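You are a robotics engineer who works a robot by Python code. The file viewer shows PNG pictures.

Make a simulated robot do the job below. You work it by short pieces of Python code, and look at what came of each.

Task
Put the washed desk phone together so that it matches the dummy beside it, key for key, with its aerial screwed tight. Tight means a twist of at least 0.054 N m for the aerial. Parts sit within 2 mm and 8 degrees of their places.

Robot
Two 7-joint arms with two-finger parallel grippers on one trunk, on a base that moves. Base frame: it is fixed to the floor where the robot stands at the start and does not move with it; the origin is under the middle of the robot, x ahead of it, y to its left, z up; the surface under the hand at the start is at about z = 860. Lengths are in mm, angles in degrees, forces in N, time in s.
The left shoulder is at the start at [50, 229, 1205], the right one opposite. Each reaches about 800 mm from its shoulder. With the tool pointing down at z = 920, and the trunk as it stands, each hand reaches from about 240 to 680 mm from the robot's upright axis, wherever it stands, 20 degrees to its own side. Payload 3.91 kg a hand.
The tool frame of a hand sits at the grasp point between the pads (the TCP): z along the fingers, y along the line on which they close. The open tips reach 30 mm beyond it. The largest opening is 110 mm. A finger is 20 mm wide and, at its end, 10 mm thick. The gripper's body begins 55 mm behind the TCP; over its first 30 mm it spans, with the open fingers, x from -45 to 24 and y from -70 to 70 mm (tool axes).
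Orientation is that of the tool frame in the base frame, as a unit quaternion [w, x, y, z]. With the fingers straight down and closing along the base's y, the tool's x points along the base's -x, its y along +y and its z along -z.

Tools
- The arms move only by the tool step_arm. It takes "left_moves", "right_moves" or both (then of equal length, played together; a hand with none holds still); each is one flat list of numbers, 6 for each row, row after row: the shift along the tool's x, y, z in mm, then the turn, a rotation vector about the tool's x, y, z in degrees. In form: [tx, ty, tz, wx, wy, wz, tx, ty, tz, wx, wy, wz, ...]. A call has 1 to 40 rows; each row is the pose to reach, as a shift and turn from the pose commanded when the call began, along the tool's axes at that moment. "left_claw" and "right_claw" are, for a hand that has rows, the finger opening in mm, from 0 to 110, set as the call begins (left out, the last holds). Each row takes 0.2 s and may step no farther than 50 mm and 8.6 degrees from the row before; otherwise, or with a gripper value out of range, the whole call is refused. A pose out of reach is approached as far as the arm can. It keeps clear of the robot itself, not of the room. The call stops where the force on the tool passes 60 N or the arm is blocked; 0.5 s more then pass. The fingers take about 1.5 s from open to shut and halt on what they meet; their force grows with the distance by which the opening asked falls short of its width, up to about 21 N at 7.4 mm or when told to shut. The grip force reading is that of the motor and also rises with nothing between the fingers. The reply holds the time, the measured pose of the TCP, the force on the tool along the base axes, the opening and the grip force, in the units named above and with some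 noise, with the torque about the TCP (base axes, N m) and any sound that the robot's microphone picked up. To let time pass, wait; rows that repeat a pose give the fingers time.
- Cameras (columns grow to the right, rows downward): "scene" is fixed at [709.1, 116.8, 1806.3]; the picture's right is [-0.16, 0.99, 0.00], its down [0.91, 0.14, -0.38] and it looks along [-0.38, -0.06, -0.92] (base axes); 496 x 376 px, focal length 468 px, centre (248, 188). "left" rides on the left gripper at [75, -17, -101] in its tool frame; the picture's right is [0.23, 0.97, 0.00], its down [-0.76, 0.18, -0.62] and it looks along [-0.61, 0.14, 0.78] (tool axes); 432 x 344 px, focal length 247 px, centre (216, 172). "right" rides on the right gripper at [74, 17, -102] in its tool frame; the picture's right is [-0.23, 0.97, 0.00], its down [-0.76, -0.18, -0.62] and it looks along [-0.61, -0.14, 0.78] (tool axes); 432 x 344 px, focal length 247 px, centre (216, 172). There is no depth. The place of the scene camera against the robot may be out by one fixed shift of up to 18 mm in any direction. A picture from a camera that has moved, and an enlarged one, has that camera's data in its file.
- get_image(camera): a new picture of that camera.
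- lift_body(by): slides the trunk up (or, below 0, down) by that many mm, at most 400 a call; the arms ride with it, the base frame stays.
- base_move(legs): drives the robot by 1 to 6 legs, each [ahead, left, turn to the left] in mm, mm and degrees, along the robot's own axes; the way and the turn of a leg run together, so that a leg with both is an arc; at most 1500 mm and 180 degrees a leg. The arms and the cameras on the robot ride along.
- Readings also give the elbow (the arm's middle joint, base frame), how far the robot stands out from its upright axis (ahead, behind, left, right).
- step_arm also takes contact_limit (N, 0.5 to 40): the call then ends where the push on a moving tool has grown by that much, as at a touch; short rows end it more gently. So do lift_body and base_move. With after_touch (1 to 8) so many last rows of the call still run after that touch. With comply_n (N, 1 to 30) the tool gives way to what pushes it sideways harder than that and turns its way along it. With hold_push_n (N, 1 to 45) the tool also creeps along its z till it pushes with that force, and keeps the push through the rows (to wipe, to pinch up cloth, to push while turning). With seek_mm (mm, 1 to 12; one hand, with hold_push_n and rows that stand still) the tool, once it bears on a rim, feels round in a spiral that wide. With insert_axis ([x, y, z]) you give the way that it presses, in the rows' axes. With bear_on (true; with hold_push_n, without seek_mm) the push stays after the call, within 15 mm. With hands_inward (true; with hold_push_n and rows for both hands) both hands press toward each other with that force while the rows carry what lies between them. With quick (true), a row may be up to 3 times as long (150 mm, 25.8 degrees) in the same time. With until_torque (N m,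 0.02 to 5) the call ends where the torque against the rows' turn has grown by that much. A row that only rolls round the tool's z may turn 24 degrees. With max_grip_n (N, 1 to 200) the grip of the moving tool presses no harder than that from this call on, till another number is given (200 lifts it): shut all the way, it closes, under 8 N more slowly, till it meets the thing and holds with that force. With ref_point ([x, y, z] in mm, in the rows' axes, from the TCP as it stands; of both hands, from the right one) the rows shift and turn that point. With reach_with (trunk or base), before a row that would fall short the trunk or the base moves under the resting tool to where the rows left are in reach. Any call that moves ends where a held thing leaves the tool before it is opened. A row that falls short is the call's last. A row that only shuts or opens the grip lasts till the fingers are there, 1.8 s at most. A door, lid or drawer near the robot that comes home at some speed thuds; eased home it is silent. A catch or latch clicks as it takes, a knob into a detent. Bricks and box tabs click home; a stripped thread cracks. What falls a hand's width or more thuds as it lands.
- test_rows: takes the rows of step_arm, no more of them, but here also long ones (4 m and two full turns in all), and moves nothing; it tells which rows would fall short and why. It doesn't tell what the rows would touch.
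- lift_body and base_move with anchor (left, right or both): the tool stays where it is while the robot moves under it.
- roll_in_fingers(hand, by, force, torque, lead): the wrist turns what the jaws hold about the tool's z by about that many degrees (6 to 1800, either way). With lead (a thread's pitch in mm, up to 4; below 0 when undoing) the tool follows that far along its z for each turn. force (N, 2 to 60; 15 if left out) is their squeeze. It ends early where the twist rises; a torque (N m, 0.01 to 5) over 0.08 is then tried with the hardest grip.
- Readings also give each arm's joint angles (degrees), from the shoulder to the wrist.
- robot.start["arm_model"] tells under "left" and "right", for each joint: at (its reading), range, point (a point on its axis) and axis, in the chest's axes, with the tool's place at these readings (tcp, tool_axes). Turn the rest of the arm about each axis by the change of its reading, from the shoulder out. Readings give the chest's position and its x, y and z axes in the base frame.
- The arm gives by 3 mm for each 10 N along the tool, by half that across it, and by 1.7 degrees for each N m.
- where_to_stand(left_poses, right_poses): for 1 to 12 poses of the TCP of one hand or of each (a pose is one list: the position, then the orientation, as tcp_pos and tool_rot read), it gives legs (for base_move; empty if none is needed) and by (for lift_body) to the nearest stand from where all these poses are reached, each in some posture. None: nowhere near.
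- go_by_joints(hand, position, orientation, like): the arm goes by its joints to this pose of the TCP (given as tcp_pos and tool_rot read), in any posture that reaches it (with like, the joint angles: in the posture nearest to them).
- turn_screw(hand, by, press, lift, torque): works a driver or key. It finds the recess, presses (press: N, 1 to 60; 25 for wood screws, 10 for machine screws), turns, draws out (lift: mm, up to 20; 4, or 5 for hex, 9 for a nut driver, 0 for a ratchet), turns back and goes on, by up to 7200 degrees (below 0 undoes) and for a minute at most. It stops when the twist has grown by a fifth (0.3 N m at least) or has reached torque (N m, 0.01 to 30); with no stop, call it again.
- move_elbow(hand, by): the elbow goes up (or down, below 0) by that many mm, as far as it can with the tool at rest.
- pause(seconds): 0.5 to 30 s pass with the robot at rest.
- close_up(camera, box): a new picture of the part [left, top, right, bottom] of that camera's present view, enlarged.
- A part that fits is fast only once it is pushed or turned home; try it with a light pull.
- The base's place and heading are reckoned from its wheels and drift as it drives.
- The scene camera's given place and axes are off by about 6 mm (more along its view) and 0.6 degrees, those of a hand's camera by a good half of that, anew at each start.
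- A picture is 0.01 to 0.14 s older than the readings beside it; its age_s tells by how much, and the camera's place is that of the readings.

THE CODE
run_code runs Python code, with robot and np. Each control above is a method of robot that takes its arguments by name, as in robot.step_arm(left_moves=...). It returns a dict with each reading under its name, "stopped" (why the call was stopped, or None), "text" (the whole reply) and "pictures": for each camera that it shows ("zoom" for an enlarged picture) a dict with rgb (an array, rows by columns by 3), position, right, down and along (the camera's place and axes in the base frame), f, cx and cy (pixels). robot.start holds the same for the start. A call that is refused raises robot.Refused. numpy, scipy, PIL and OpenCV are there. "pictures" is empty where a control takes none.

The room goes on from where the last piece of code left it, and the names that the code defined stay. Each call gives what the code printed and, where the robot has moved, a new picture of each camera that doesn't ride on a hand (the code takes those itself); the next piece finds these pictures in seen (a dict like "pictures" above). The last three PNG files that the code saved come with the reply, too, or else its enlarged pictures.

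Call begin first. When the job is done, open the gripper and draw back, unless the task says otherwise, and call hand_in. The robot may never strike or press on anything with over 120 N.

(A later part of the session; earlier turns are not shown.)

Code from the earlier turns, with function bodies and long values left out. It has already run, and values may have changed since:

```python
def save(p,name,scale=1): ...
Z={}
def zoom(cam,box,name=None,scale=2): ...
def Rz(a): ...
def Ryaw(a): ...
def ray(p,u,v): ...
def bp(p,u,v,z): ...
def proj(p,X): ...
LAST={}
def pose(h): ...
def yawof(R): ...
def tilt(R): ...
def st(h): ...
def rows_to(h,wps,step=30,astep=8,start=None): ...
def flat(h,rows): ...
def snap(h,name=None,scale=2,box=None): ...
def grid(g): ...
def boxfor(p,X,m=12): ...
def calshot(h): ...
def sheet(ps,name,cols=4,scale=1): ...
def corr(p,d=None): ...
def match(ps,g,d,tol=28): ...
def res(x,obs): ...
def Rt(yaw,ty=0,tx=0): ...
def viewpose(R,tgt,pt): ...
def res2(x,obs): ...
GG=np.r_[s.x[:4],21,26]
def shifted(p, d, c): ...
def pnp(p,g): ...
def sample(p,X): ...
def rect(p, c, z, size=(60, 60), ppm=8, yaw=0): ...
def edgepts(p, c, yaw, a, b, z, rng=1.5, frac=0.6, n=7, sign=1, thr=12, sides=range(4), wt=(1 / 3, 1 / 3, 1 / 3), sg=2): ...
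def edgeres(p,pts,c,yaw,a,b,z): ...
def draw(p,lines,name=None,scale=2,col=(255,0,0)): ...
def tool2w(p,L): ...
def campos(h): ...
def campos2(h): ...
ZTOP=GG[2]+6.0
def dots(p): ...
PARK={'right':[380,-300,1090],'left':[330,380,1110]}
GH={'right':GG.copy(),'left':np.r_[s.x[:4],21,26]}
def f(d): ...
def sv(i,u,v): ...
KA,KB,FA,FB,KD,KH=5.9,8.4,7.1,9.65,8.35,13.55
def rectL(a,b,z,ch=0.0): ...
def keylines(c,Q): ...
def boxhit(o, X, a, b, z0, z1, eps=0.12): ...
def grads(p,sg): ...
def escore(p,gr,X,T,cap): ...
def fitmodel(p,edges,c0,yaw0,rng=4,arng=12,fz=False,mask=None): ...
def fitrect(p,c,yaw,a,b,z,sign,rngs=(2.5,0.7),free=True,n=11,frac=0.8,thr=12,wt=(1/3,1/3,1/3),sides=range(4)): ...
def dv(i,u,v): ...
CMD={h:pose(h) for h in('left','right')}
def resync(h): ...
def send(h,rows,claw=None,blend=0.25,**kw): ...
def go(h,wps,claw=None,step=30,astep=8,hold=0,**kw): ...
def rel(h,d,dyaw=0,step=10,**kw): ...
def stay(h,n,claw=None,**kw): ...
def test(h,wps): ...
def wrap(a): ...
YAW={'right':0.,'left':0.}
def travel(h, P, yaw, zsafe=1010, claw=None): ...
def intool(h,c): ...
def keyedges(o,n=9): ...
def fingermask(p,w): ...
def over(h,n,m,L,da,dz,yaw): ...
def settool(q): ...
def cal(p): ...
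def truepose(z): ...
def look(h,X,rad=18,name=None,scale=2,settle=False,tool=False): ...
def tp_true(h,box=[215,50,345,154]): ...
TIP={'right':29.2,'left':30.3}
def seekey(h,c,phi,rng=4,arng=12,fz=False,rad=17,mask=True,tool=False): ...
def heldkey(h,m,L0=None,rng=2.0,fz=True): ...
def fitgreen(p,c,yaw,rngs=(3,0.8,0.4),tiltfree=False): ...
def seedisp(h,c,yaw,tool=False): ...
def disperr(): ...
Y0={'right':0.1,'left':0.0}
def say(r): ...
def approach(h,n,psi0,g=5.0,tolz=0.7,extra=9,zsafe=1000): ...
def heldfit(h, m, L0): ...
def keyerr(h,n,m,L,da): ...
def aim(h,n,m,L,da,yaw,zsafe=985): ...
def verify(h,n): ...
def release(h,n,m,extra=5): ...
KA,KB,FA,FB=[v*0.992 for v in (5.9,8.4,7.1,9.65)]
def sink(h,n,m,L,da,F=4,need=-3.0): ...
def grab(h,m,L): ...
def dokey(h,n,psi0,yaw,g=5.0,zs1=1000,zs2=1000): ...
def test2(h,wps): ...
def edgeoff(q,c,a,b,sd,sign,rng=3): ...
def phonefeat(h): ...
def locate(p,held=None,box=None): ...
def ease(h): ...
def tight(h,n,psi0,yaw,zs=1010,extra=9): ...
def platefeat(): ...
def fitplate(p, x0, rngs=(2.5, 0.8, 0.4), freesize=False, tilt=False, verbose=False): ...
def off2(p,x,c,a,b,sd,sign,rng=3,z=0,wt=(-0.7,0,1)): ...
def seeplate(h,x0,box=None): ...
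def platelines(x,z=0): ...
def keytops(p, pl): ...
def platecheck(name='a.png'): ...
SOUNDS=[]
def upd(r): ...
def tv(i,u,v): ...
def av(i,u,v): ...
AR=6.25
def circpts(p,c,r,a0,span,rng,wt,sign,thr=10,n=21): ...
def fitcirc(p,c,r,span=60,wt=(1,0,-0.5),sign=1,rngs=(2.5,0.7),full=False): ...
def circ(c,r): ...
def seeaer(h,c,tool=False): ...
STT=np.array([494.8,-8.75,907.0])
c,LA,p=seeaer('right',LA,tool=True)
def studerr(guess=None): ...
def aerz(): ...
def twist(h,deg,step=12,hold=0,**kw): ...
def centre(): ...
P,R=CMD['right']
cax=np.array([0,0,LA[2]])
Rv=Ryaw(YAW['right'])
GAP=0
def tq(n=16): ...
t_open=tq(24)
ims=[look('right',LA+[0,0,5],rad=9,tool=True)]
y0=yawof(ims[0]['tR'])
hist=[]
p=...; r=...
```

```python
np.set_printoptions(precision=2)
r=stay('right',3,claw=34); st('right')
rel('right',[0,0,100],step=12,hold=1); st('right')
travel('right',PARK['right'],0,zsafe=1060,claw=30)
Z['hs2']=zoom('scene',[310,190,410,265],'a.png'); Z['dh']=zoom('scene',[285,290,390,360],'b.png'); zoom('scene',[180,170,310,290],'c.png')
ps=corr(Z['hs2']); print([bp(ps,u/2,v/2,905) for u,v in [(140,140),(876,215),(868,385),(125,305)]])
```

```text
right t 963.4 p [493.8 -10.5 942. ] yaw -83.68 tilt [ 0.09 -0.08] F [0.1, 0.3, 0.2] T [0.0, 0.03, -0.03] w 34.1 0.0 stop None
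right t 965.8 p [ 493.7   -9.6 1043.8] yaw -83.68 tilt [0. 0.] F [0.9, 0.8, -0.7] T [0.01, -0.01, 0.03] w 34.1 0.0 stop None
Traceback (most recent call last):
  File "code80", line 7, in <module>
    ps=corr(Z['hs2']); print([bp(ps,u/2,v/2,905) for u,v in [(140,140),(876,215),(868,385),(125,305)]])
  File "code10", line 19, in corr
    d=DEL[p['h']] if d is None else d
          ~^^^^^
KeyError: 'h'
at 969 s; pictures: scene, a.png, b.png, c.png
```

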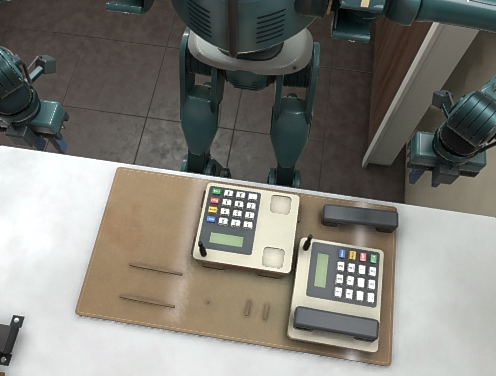

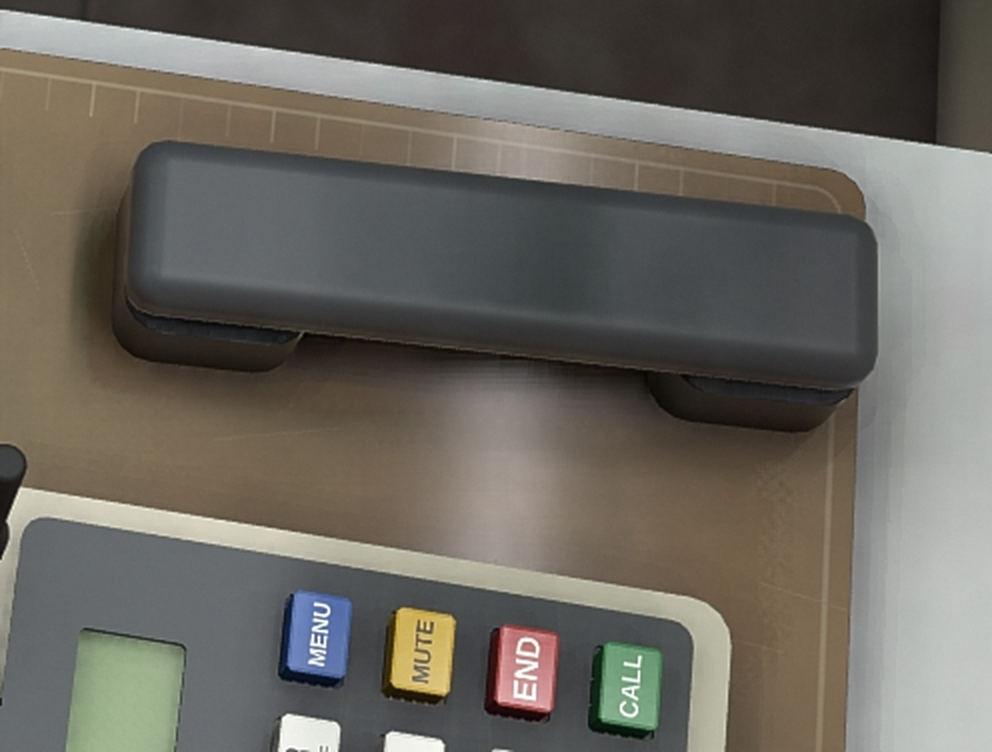

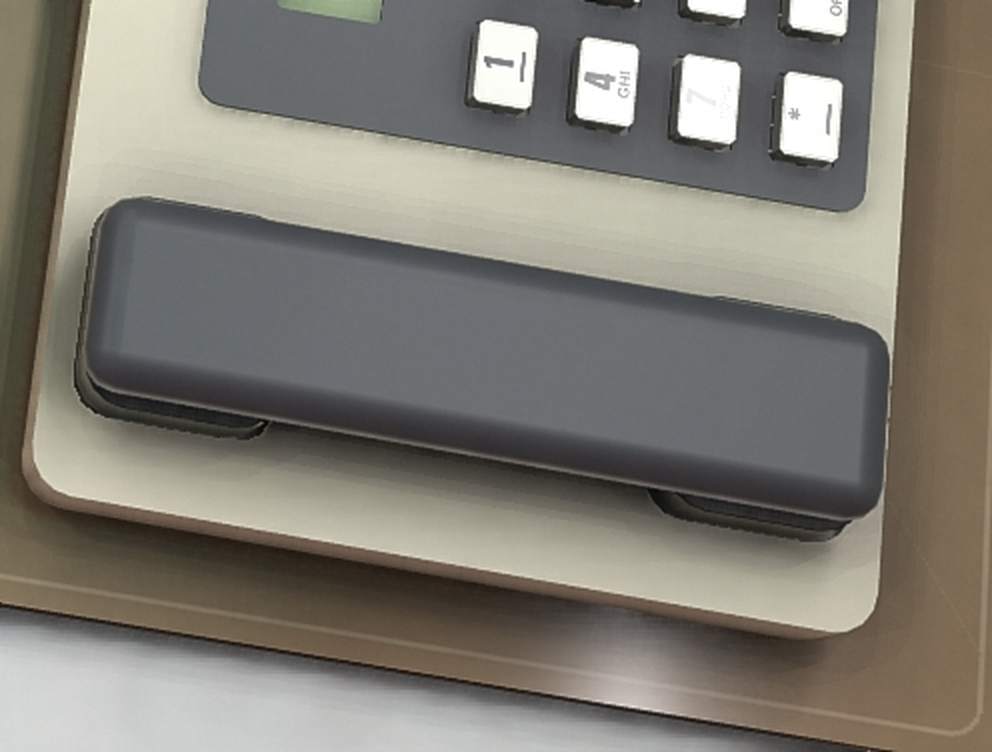

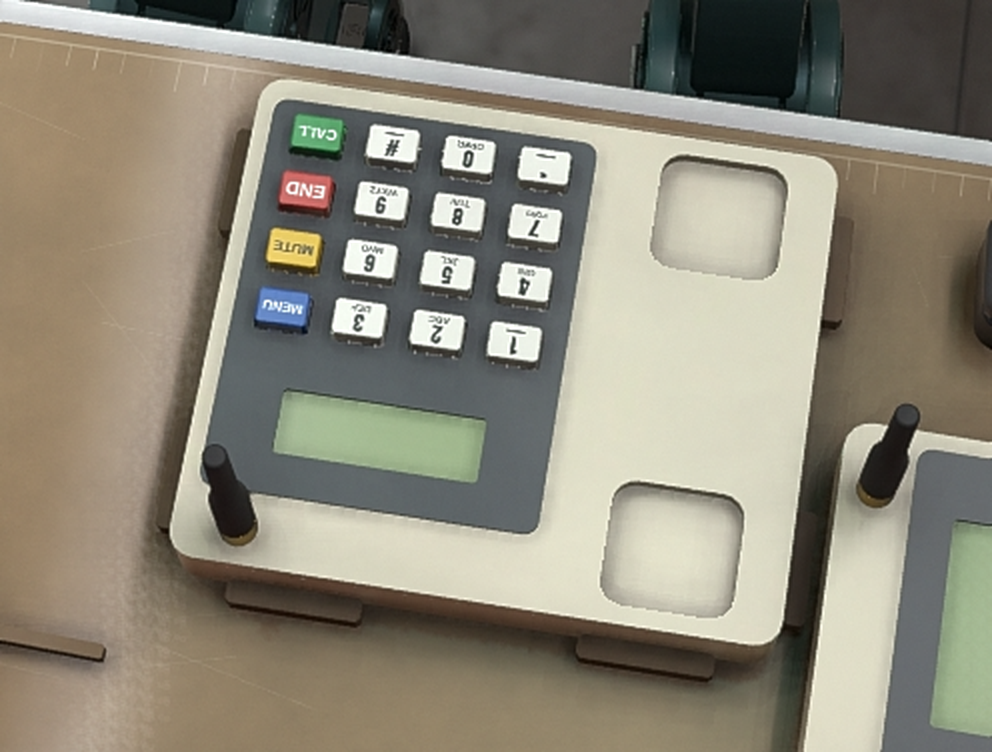

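```python
ps=corr(dict(Z['hs2'],h='scene')); HC=np.array([bp(ps,u/2,v/2,903) for u,v in [(135,140),(878,213),(872,388),(122,305)]]); print(HC); HS=HC.mean(0)
resync('left'); YAW['left']=0; HV=[]
for tgt,yaw,ty,pt in [(HS,0,0,[15,0,170]),(HS+[0,60,-15],-90,-20,[10,0,150]),(HS+[0,-60,-15],70,-15,[10,0,170]),(HS+[0,0,-15],-180,-15,[10,0,170])]:
    R=Rt(yaw,ty); P=viewpose(R,tgt,pt); t=test2('left',[([P[0],P[1],1070],yaw)]); print(P,t)
    if 'every' not in t: continue
    travel('left',[P[0],P[1],max(P[2],1060)],yaw,zsafe=1060,claw=100)
    if 'every' in test('left',[(P,R)]): go('left',[(P,R)],hold=2)
    else: stay('left',2)
    st('left'); HV.append(look('left',tgt,rad=75 if yaw in(0,-180) else 50)); go('left',[([P[0],P[1],1070],Ryaw(yaw))])
sheet(HV,'a.png',2,2)
```

```text
[[349.12 220.28 903.  ]
 [341.17 377.29 903.  ]
 [380.35 377.28 903.  ]
 [386.43 221.   903.  ]]
[ 379.27  298.96 1073.  ] every row is in reach
left t 970.8 p [ 377.7  300.9 1071.1] yaw 0.11 tilt [-0.11  0.11] F [0.4, -0.4, -0.1] T [0.01, 0.01, -0.01] w 100.2 0.1 stop None
[ 364.27  400.87 1032.37] every row is in reach
left t 975.5 p [ 363.9  399.8 1032.7] yaw -90.18 tilt [  0.05 -19.39] F [1.0, -1.0, 0.1] T [0.01, 0.02, -0.02] w 100.2 0.2 stop None
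[ 352.52  206.69 1054.8 ] every row is in reach
left t 982.3 p [ 352.9  206.  1054.3] yaw 69.87 tilt [ 4.99 13.88] F [-0.8, -0.5, 0.1] T [-0.03, 0.02, -0.01] w 100.2 0.0 stop None
[ 398.61  298.96 1054.8 ] every row is in reach
left t 992.6 p [ 398.6  298.4 1054.8] yaw 179.84 tilt [-14.89  -0.33] F [0.4, -0.2, 0.5] T [0.0, -0.03, -0.04] w 100.2 0.0 stop None
at 994 s; pictures: scene, a.png
```

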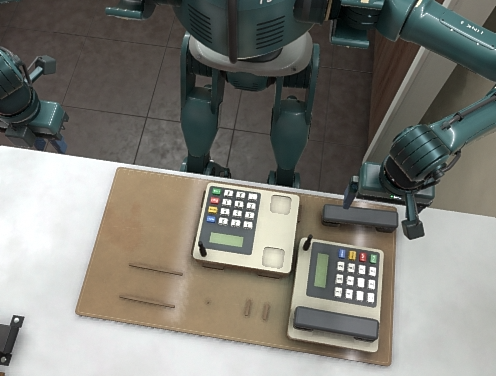

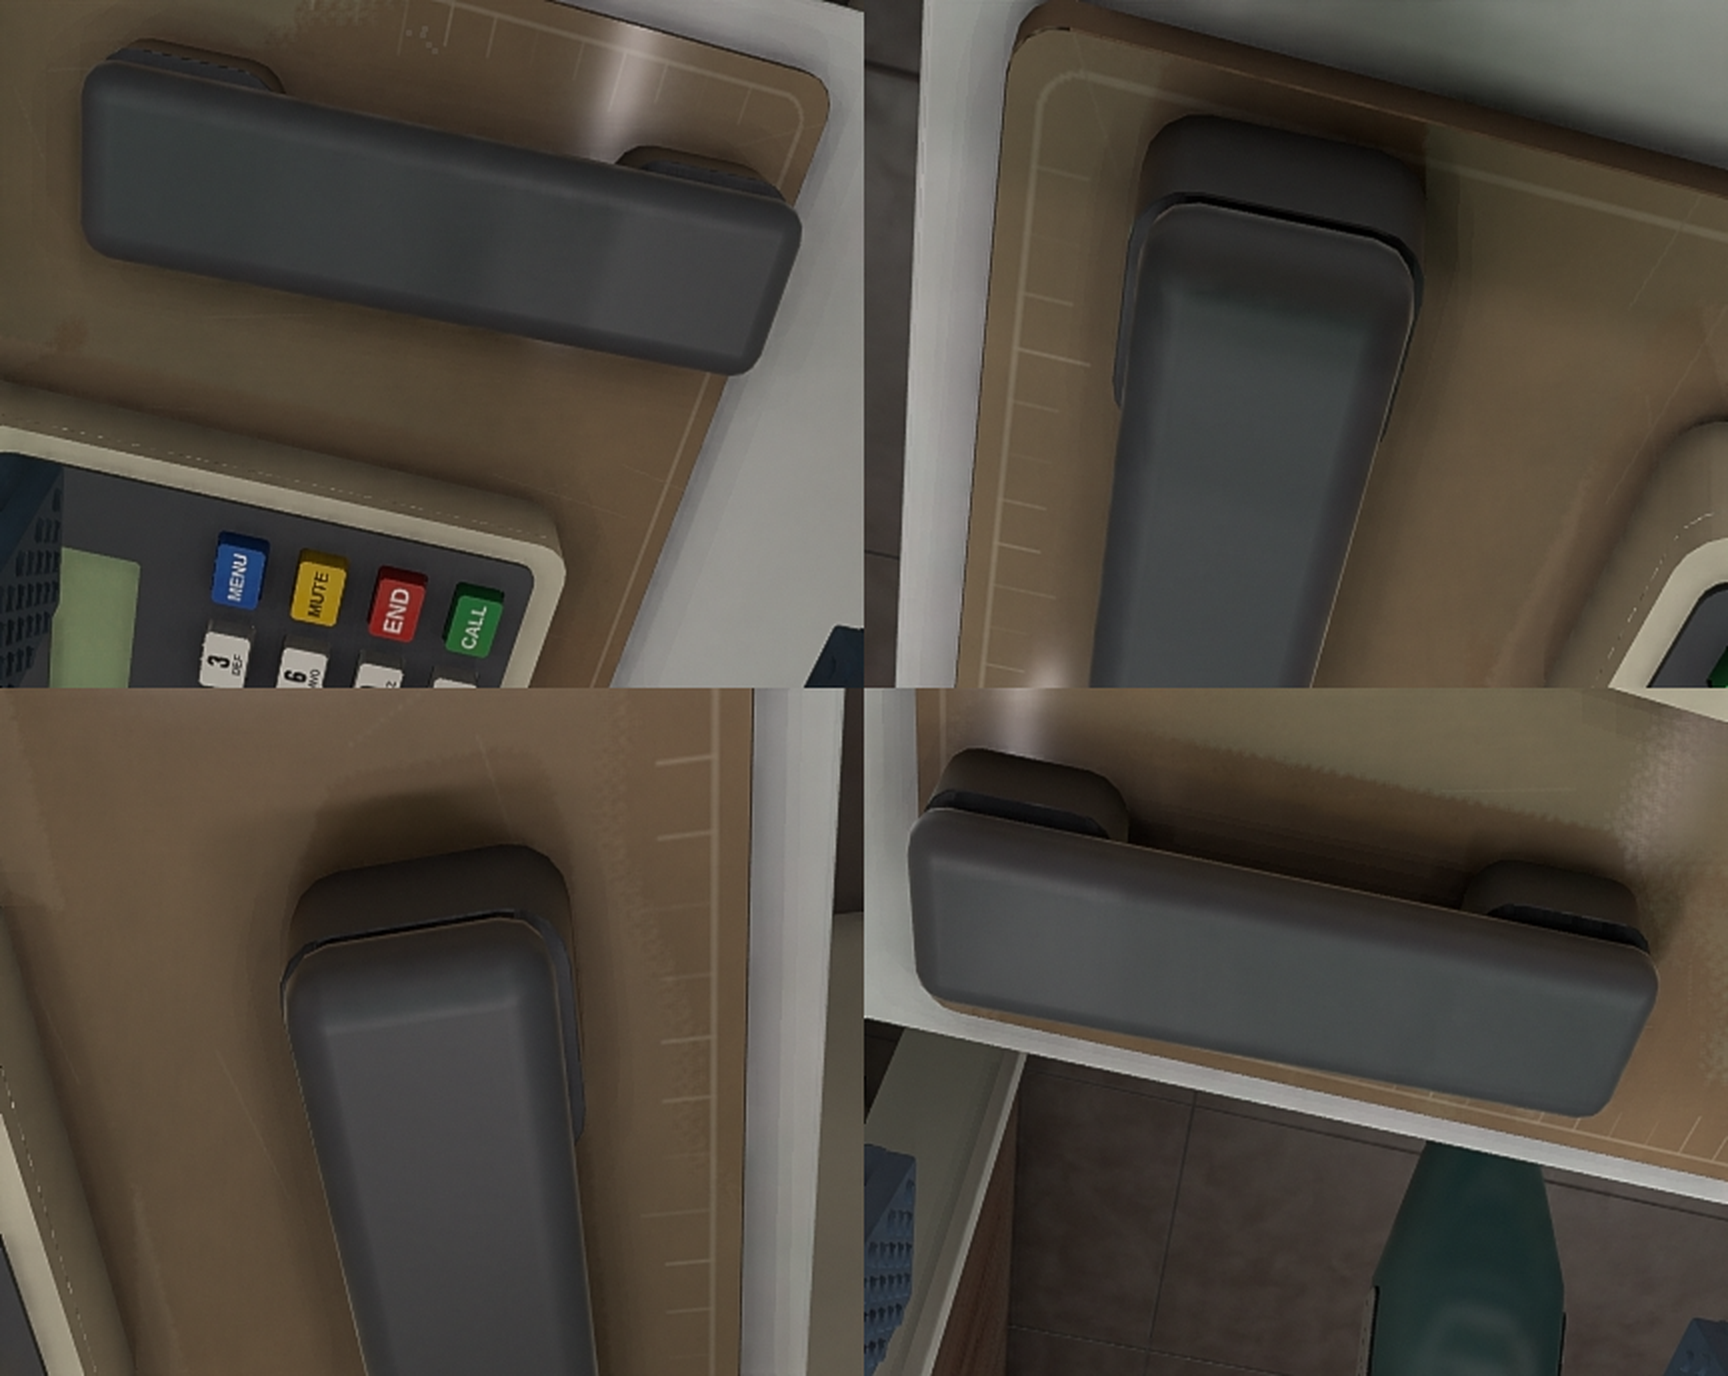

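```python
def hv(i,u,v): return (HV[i],(u-864*(i%2))/2,(v-688*(i//2))/2)
ZML=868.3
A=[bp(*hv(1,1285,128),ZML),bp(*hv(2,430,859),ZML)]; B=[bp(*hv(3,1040,760),ZML),bp(*hv(3,1560,870),ZML)]; C=[bp(*hv(0,200,48),ZML),bp(*hv(0,700,155),ZML)]
print('ends',A,'\n+x side',B,'\n-x side',C)
for S_ in (B,C): d=S_[0]-S_[1]; print('yaw',np.degrees(np.arctan2(d[1],d[0])),np.linalg.norm(d))
# far top edges seen from both sides give height and width
def lineinter(p,u,v): o,d=ray(*hv(p,u,v)); return o,d
for z in (898,901,904,907):
    print(z,bp(*hv(0,430,319),z),bp(*hv(3,1280,1060),z))
# seam line (bar's widest point)
print('seam',[bp(*hv(1,1290,219),z) for z in (884,887,890)],[bp(*hv(3,1290,872),z) for z in (884,887,890)])
```

```text
ends [array([357.18, 378.19, 868.3 ]), array([363.35, 223.78, 868.3 ])] 
+x side [array([382.43, 358.62, 868.3 ]), array([386.03, 245.1 , 868.3 ])] 
-x side [array([343.89, 241.61, 868.3 ]), array([339.95, 358.74, 868.3 ])]
yaw 91.81504983806687 113.58334771730986
yaw -88.07030412437616 117.18950976802944
898 [381.5  302.45 898.  ] [345.13 297.94 898.  ]
901 [380.69 302.22 901.  ] [347.03 298.21 901.  ]
904 [379.88 301.99 904.  ] [348.92 298.48 904.  ]
907 [379.07 301.76 907.  ] [350.82 298.75 907.  ]
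seam [array([359.57, 374.61, 884.  ]), array([359.34, 376.35, 887.  ]), array([359.11, 378.1 , 890.  ])] [array([379.39, 303.79, 884.  ]), array([380.78, 303.97, 887.  ]), array([382.17, 304.16, 890.  ])]
at 994 s; pictures: none, as the robot has not moved
```

```python
HS=np.array([363.05,301.05,ZML]); HY=-88.1
def bestpose(h):
    p=cal(snap(h)); pr,R=pose(h); return (2*p['tp']+pr)/3,p['tR'],p
def servo(h,P,yaw,tol=0.6,n=5,**kw):
    for i in range(n):
        pb,R,p=bestpose(h); e=np.array(P)-pb; ey=wrap(yaw-yawof(R)); print('  off',e,'%.2f'%ey)
        if np.abs(e).max()<tol and abs(ey)<0.3: break
        if i<n-1: rel(h,e*(0.9 if i==0 else 0.6),dyaw=ey*0.7,hold=1,**kw)
    return pb,R,p
zt=885.5+TIP['left']
travel('left',[HS[0],HS[1],955],HY,zsafe=1060,claw=62); servo('left',[HS[0],HS[1],955],HY,tol=1.0,n=3)
r=rel('left',[0,0,zt-955],step=5,hold=1,contact_limit=5); st('left')
pb,R,p=servo('left',[HS[0],HS[1],zt],HY,tol=0.7)
def hslines(c,yaw): 
    Q=Rz(yaw); return [(rectL(19.3,21,0,5)+[s*58,0,0])@Q.T+c for s in(1,-1)]+[((rectL(77.5,19.7,0,5)+[0,0,21])@Q.T+c,(0,255,0))]
draw(cal(snap('left',box=[80,0,380,239])),hslines(HS,HY),'a.png')
```

```text
off [-0.1   1.33 -0.38] -0.14
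  off [-0.03 -0.16  0.36] -0.12
left t 1000.8 p [362.2 302.2 915.9] yaw -88.06 tilt [-0.01  0.32] F [0.0, 0.6, 0.5] T [0.0, 0.0, -0.04] w 62.0 0.0 stop None
  off [ 2.32 -2.21 -0.91] -0.01
  off [-0.3  -0.74 -0.06] -0.10
  off [-0.35 -0.74 -0.06] -0.10
  off [-0.39  0.85  0.17] -0.13
  off [-0.38  0.87  0.16] -0.13
at 1003 s; pictures: scene, a.png
```

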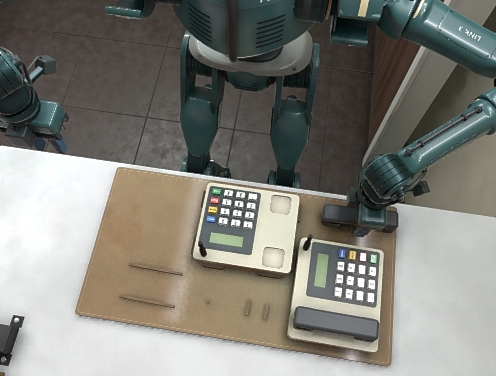

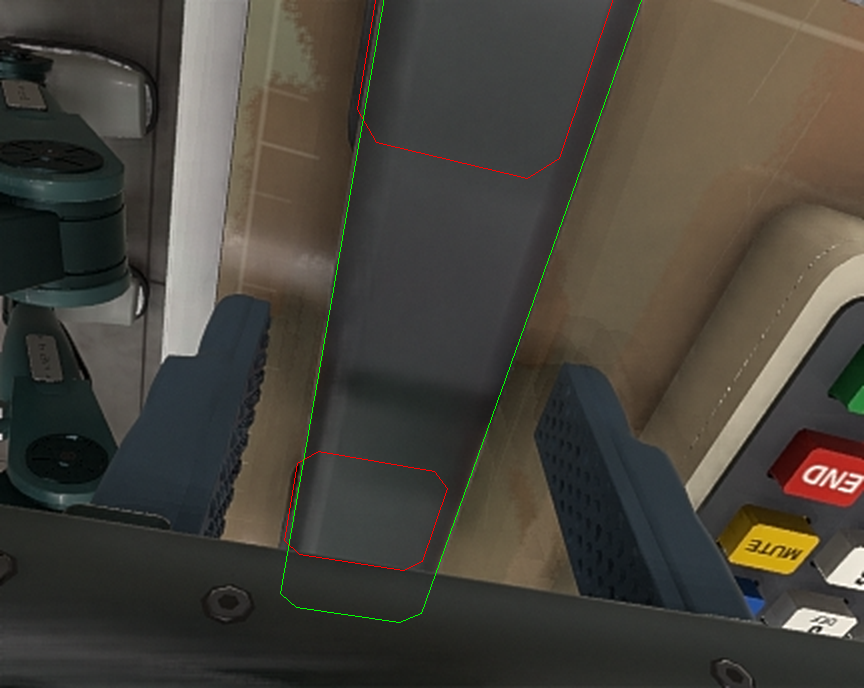

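```python
LH=R.T@(HS-pb); LH[1]=Y0['left']; print(LH)
stay('left',1,claw=0); stay('left',2); st('left'); a0=snap('left',box=[80,0,380,239])
r=rel('left',[0,0,15],step=4,hold=3); st('left'); print(r['left_mean force']); r=upd(robot.pause(seconds=2)); print(r['left_mean force']); a1=snap('left',box=[80,0,380,239])
g=GH['left']; HT=g[:3]+Rz(g[3])@[32,100.05,0]; print(HT)
assert 36<LAST['left_gripper_width']<42
P=HT+[0,0,25]-Ryaw(g[3])@LH; c=CMD['left'][0]
go('left',[([c[0],c[1],1055],CMD['left'][1],15),([P[0]-25,P[1],1055],Ryaw(g[3]),18)],astep=6,hold=1); YAW['left']=g[3]; st('left')
a2=snap('left',box=[80,0,380,239]); sheet([a0,a1,a2],'a.png',3,1.4)
```

```text
[ 0.67  0.3  47.34]
left t 1004.7 p [363.8 300.1 916.5] yaw -88.38 tilt [-0.    0.16] F [0.1, 1.1, 0.3] T [0.06, 0.01, -0.02] w 37.4 21.1 stop None
left t 1006.2 p [366.  300.6 929.9] yaw -88.38 tilt [-0.08  0.08] F [0.2, -0.5, -2.0] T [0.02, -0.04, -0.03] w 37.4 20.9 stop None
[0.36, -0.03, -1.11]
[0.0, 0.0, -1.08]
[420.79 131.06 892.35]
left t 1013.5 p [ 396.9  131.7 1054.8] yaw -0.23 tilt [-0.   -0.11] F [-1.1, -0.7, -1.6] T [-0.02, 0.0, 0.03] w 37.4 21.0 stop None
at 1013 s; pictures: scene, a.png
```

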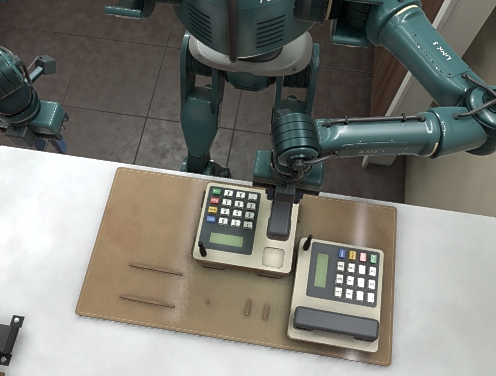

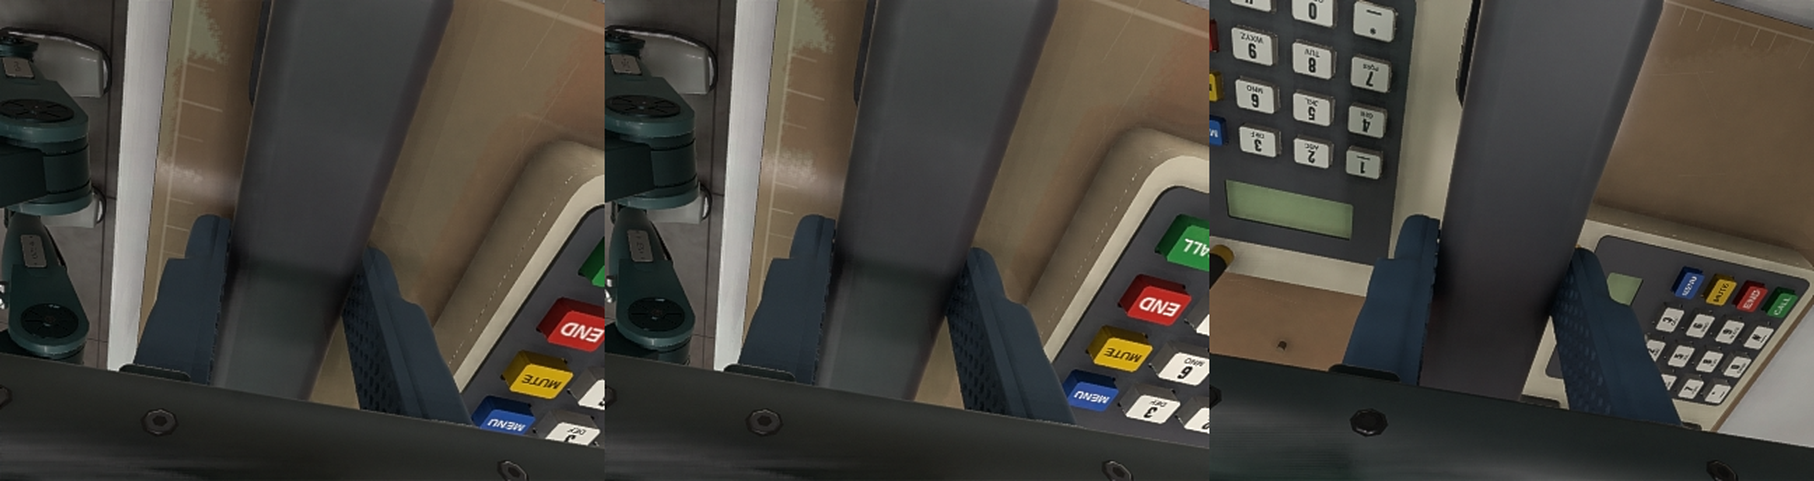

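```python
def keygridfit(p,z=None):
    g=GH[p['h']]; P_=[];N_=[]
    for cx,cy,*_ in platefeat():
        for nr in ([1,0,0],[0,1,0],[-1,0,0],[0,-1,0]):
            nr=np.array(nr,float); tg=np.array([-nr[1],nr[0],0]); hn,ht=(KA,KB) if nr[0] else (KB,KA)
            for s_ in np.linspace(-0.8,0.8,7): P_.append(np.array([cx,cy,0])+nr*hn+tg*ht*s_); N_.append(tg)
    P_=np.array(P_);N_=np.array(N_); c0=g[:3]+[0,0,KH]
    def mask(X): uv=proj(p,X); return (uv[:,0]>8)&(uv[:,0]<424)&(uv[:,1]>8)&(uv[:,1]<336)
    c,a,sc=fitmodel(p,lambda o:(P_,N_),c0,g[3],rng=2.1,arng=0,fz=False,mask=mask)
    draw(p,[(rectL(KA,KB,0,0.8)@Rz(a).T+c+Rz(a)@[cx,cy,0],(0,255,0)) for cx,cy,*_ in platefeat()],'a.png'); return c,a,sc
def hserr():
    p=cal(snap('left',box=[0,0,230,183])); c,a,sc=keygridfit(p); T=c+Rz(g[3])@[32,100.05,0]-[0,0,KH-6]
    e=p['tp']+p['tR']@LH-T; pr=pose('left')[0]+p['tR']@LH-(HT+[0,0,6]); print('  keys',c,'%.2f sc %.2f'%(a,sc),'handset vs cradle rim',e,'by reading',pr,'yaw',yawof(p['tR'])); return e,wrap(yawof(p['tR'])-(a+g[3])/2)
P=HT+[0,0,6+4]-Ryaw(g[3])@LH
go('left',[([P[0],P[1],1040],Ryaw(g[3]),15),(P+[0,0,22],Ryaw(g[3]),10)],hold=1); e,ey=hserr()
r=rel('left',-e+[0,0,4],dyaw=-ey,step=4,hold=1,contact_limit=4); st('left')
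for i in range(6):
    e,ey=hserr()
    if abs(e[0])<0.5 and abs(e[1])<0.5: break
    rel('left',(-e+[0,0,3.5])*0.7,dyaw=-ey*0.5,hold=1)
zoom('scene',[240,185,320,285],'b.png');
```

```text
keys [387.05  32.22 905.9 ] -0.43 sc 0.92 handset vs cradle rim [-0.06  1.01 27.17] by reading [ 0.4   1.84 28.  ] yaw -0.3491248376288192
left t 1017.3 p [423.6 131.2 948.3] yaw -0.46 tilt [-0.   -0.23] F [-0.1, -0.4, -1.2] T [0.02, 0.0, -0.05] w 37.4 20.6 stop None
  keys [388.05  30.78 905.9 ] -0.44 sc 0.93 handset vs cradle rim [ 0.33 -0.98  3.16] by reading [2.16 0.24 2.6 ] yaw -0.348238166845648
  keys [387.98  30.91 905.9 ] -0.48 sc 0.93 handset vs cradle rim [ 0.12 -1.31  3.27] by reading [1.86 0.04 2.8 ] yaw -0.3648106904900428
  keys [389.02  32.32 905.9 ] -0.51 sc 0.93 handset vs cradle rim [ 0.   -0.36  4.07] by reading [-0.53 -0.04  4.  ] yaw -0.42627689388687917
at 1018 s; pictures: scene, a.png, b.png
```

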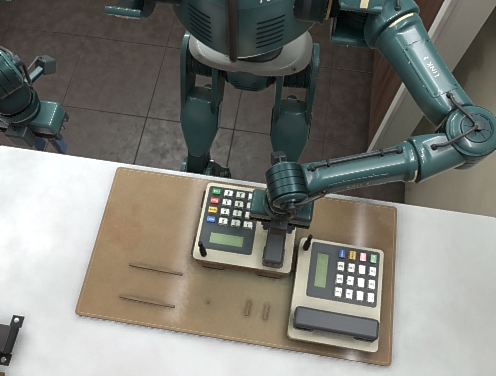

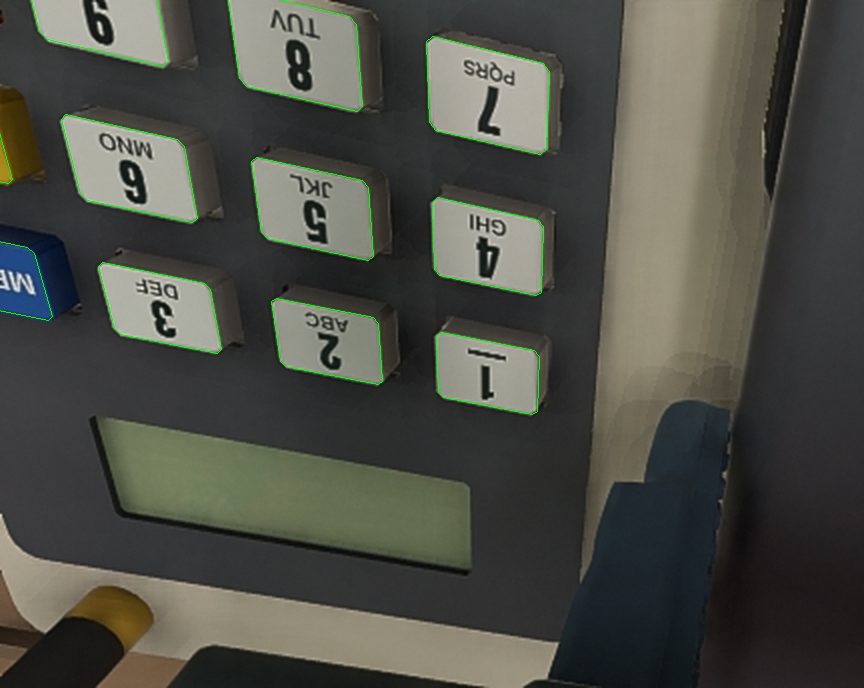

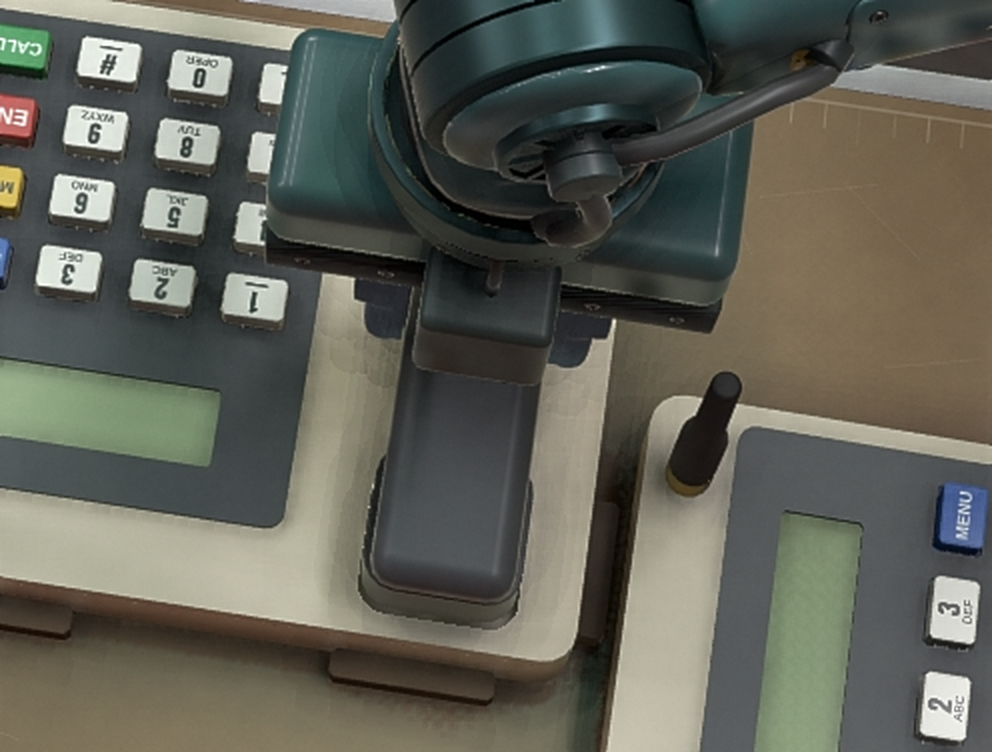

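```python
r=stay('left',12,hold_push_n=4); say(r); st('left'); e,ey=hserr()
if e[2]>-3.5:
    r=stay('left',10,hold_push_n=5,seek_mm=3); say(r); st('left'); e,ey=hserr()
zoom('scene',[240,185,320,285],'b.png');
```

```text
left t 1020.9 p [421.  130.3 939.3] yaw -0.46 tilt [-0.23 -0.11] F [-0.2, 0.5, 2.7] T [0.09, 0.1, -0.01] w 37.4 21.2 stop None
  keys [387.31  30.65 905.9 ] -0.46 sc 0.89 handset vs cradle rim [-1.12  0.78 -4.82] by reading [-0.71 -0.58 -6.39] yaw -0.4551837398290514
at 1021 s; pictures: scene, a.png, b.png
```

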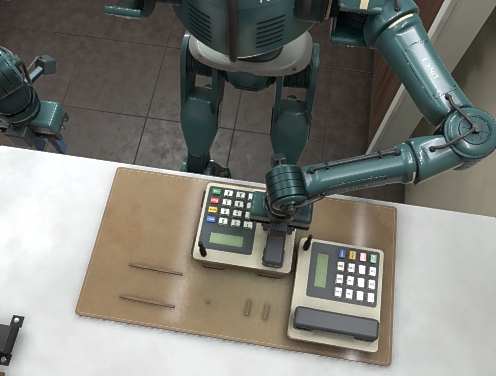

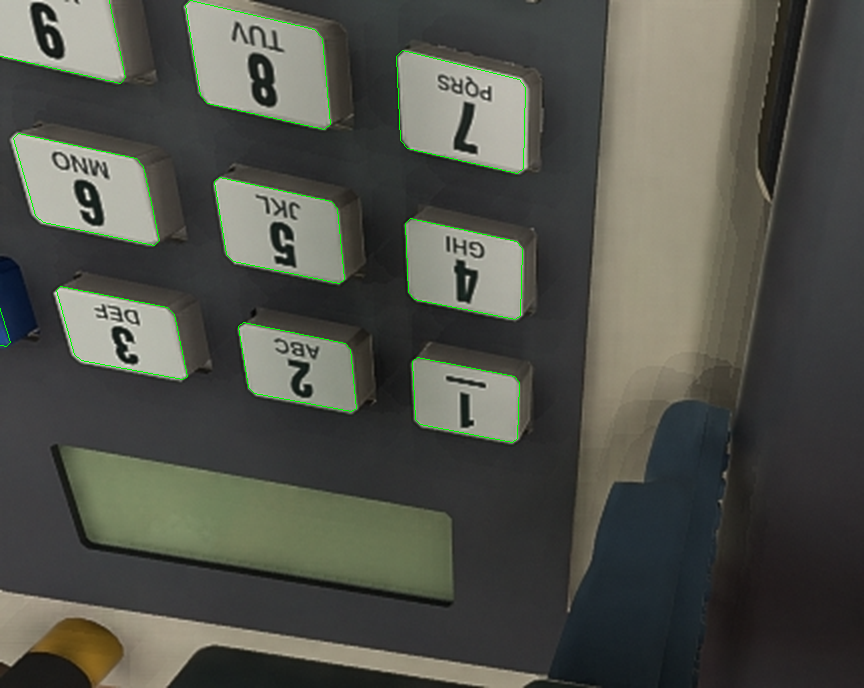

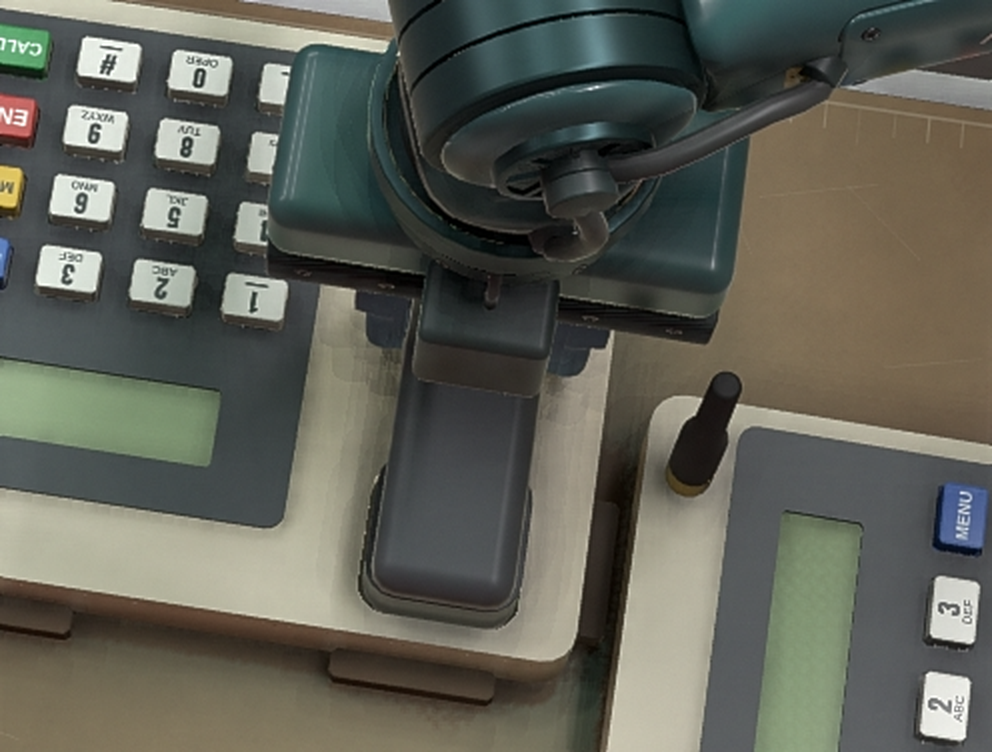

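```python
r=stay('left',3,claw=52); st('left')
rel('left',[0,0,125],step=10,hold=1); st('left')
FV=[]
for P,yaw in [([445,85,1075],0),([400,60,1075],-180),([430,40,1075],-90)]:
    travel('left',P,yaw,zsafe=1070,claw=110); stay('left',2); FV.append(cal(snap('left',box=[90,0,340,199])))
travel('left',[560,285,1075],-90,zsafe=1070); stay('left',2); FD=cal(snap('left',box=[90,0,340,199]))
travel('left',PARK['left'],0,zsafe=1075)
sheet(FV+[FD],'a.png',2,2)
S1=dict(zoom('scene',[185,172,305,280]),h='scene'); S2=dict(zoom('scene',[280,228,395,360]),h='scene')
g=GG
A=rect(corr(S1),g[:2]+[32,38],903,(185,215),4.5,g[3])
p2=corr(S2); print(bp(p2,248,188,900))
save(S1,'b.png',2); save(S2,'c.png',2); print(SOUNDS)
```

```text
left t 1021.9 p [420.4 131.6 936.8] yaw -0.46 tilt [-0.23 -0.11] F [-0.3, -0.3, 0.4] T [-0.01, -0.01, 0.01] w 52.2 0.1 stop None
left t 1024.9 p [ 420.1  131.8 1064.3] yaw -0.46 tilt [-0.23 -0.11] F [-0.2, -0.5, -0.2] T [0.0, 0.02, 0.02] w 52.2 0.1 stop None
[532.57 265.04 900.  ]
[]
at 1042 s; pictures: scene, a.png, b.png, c.png
```

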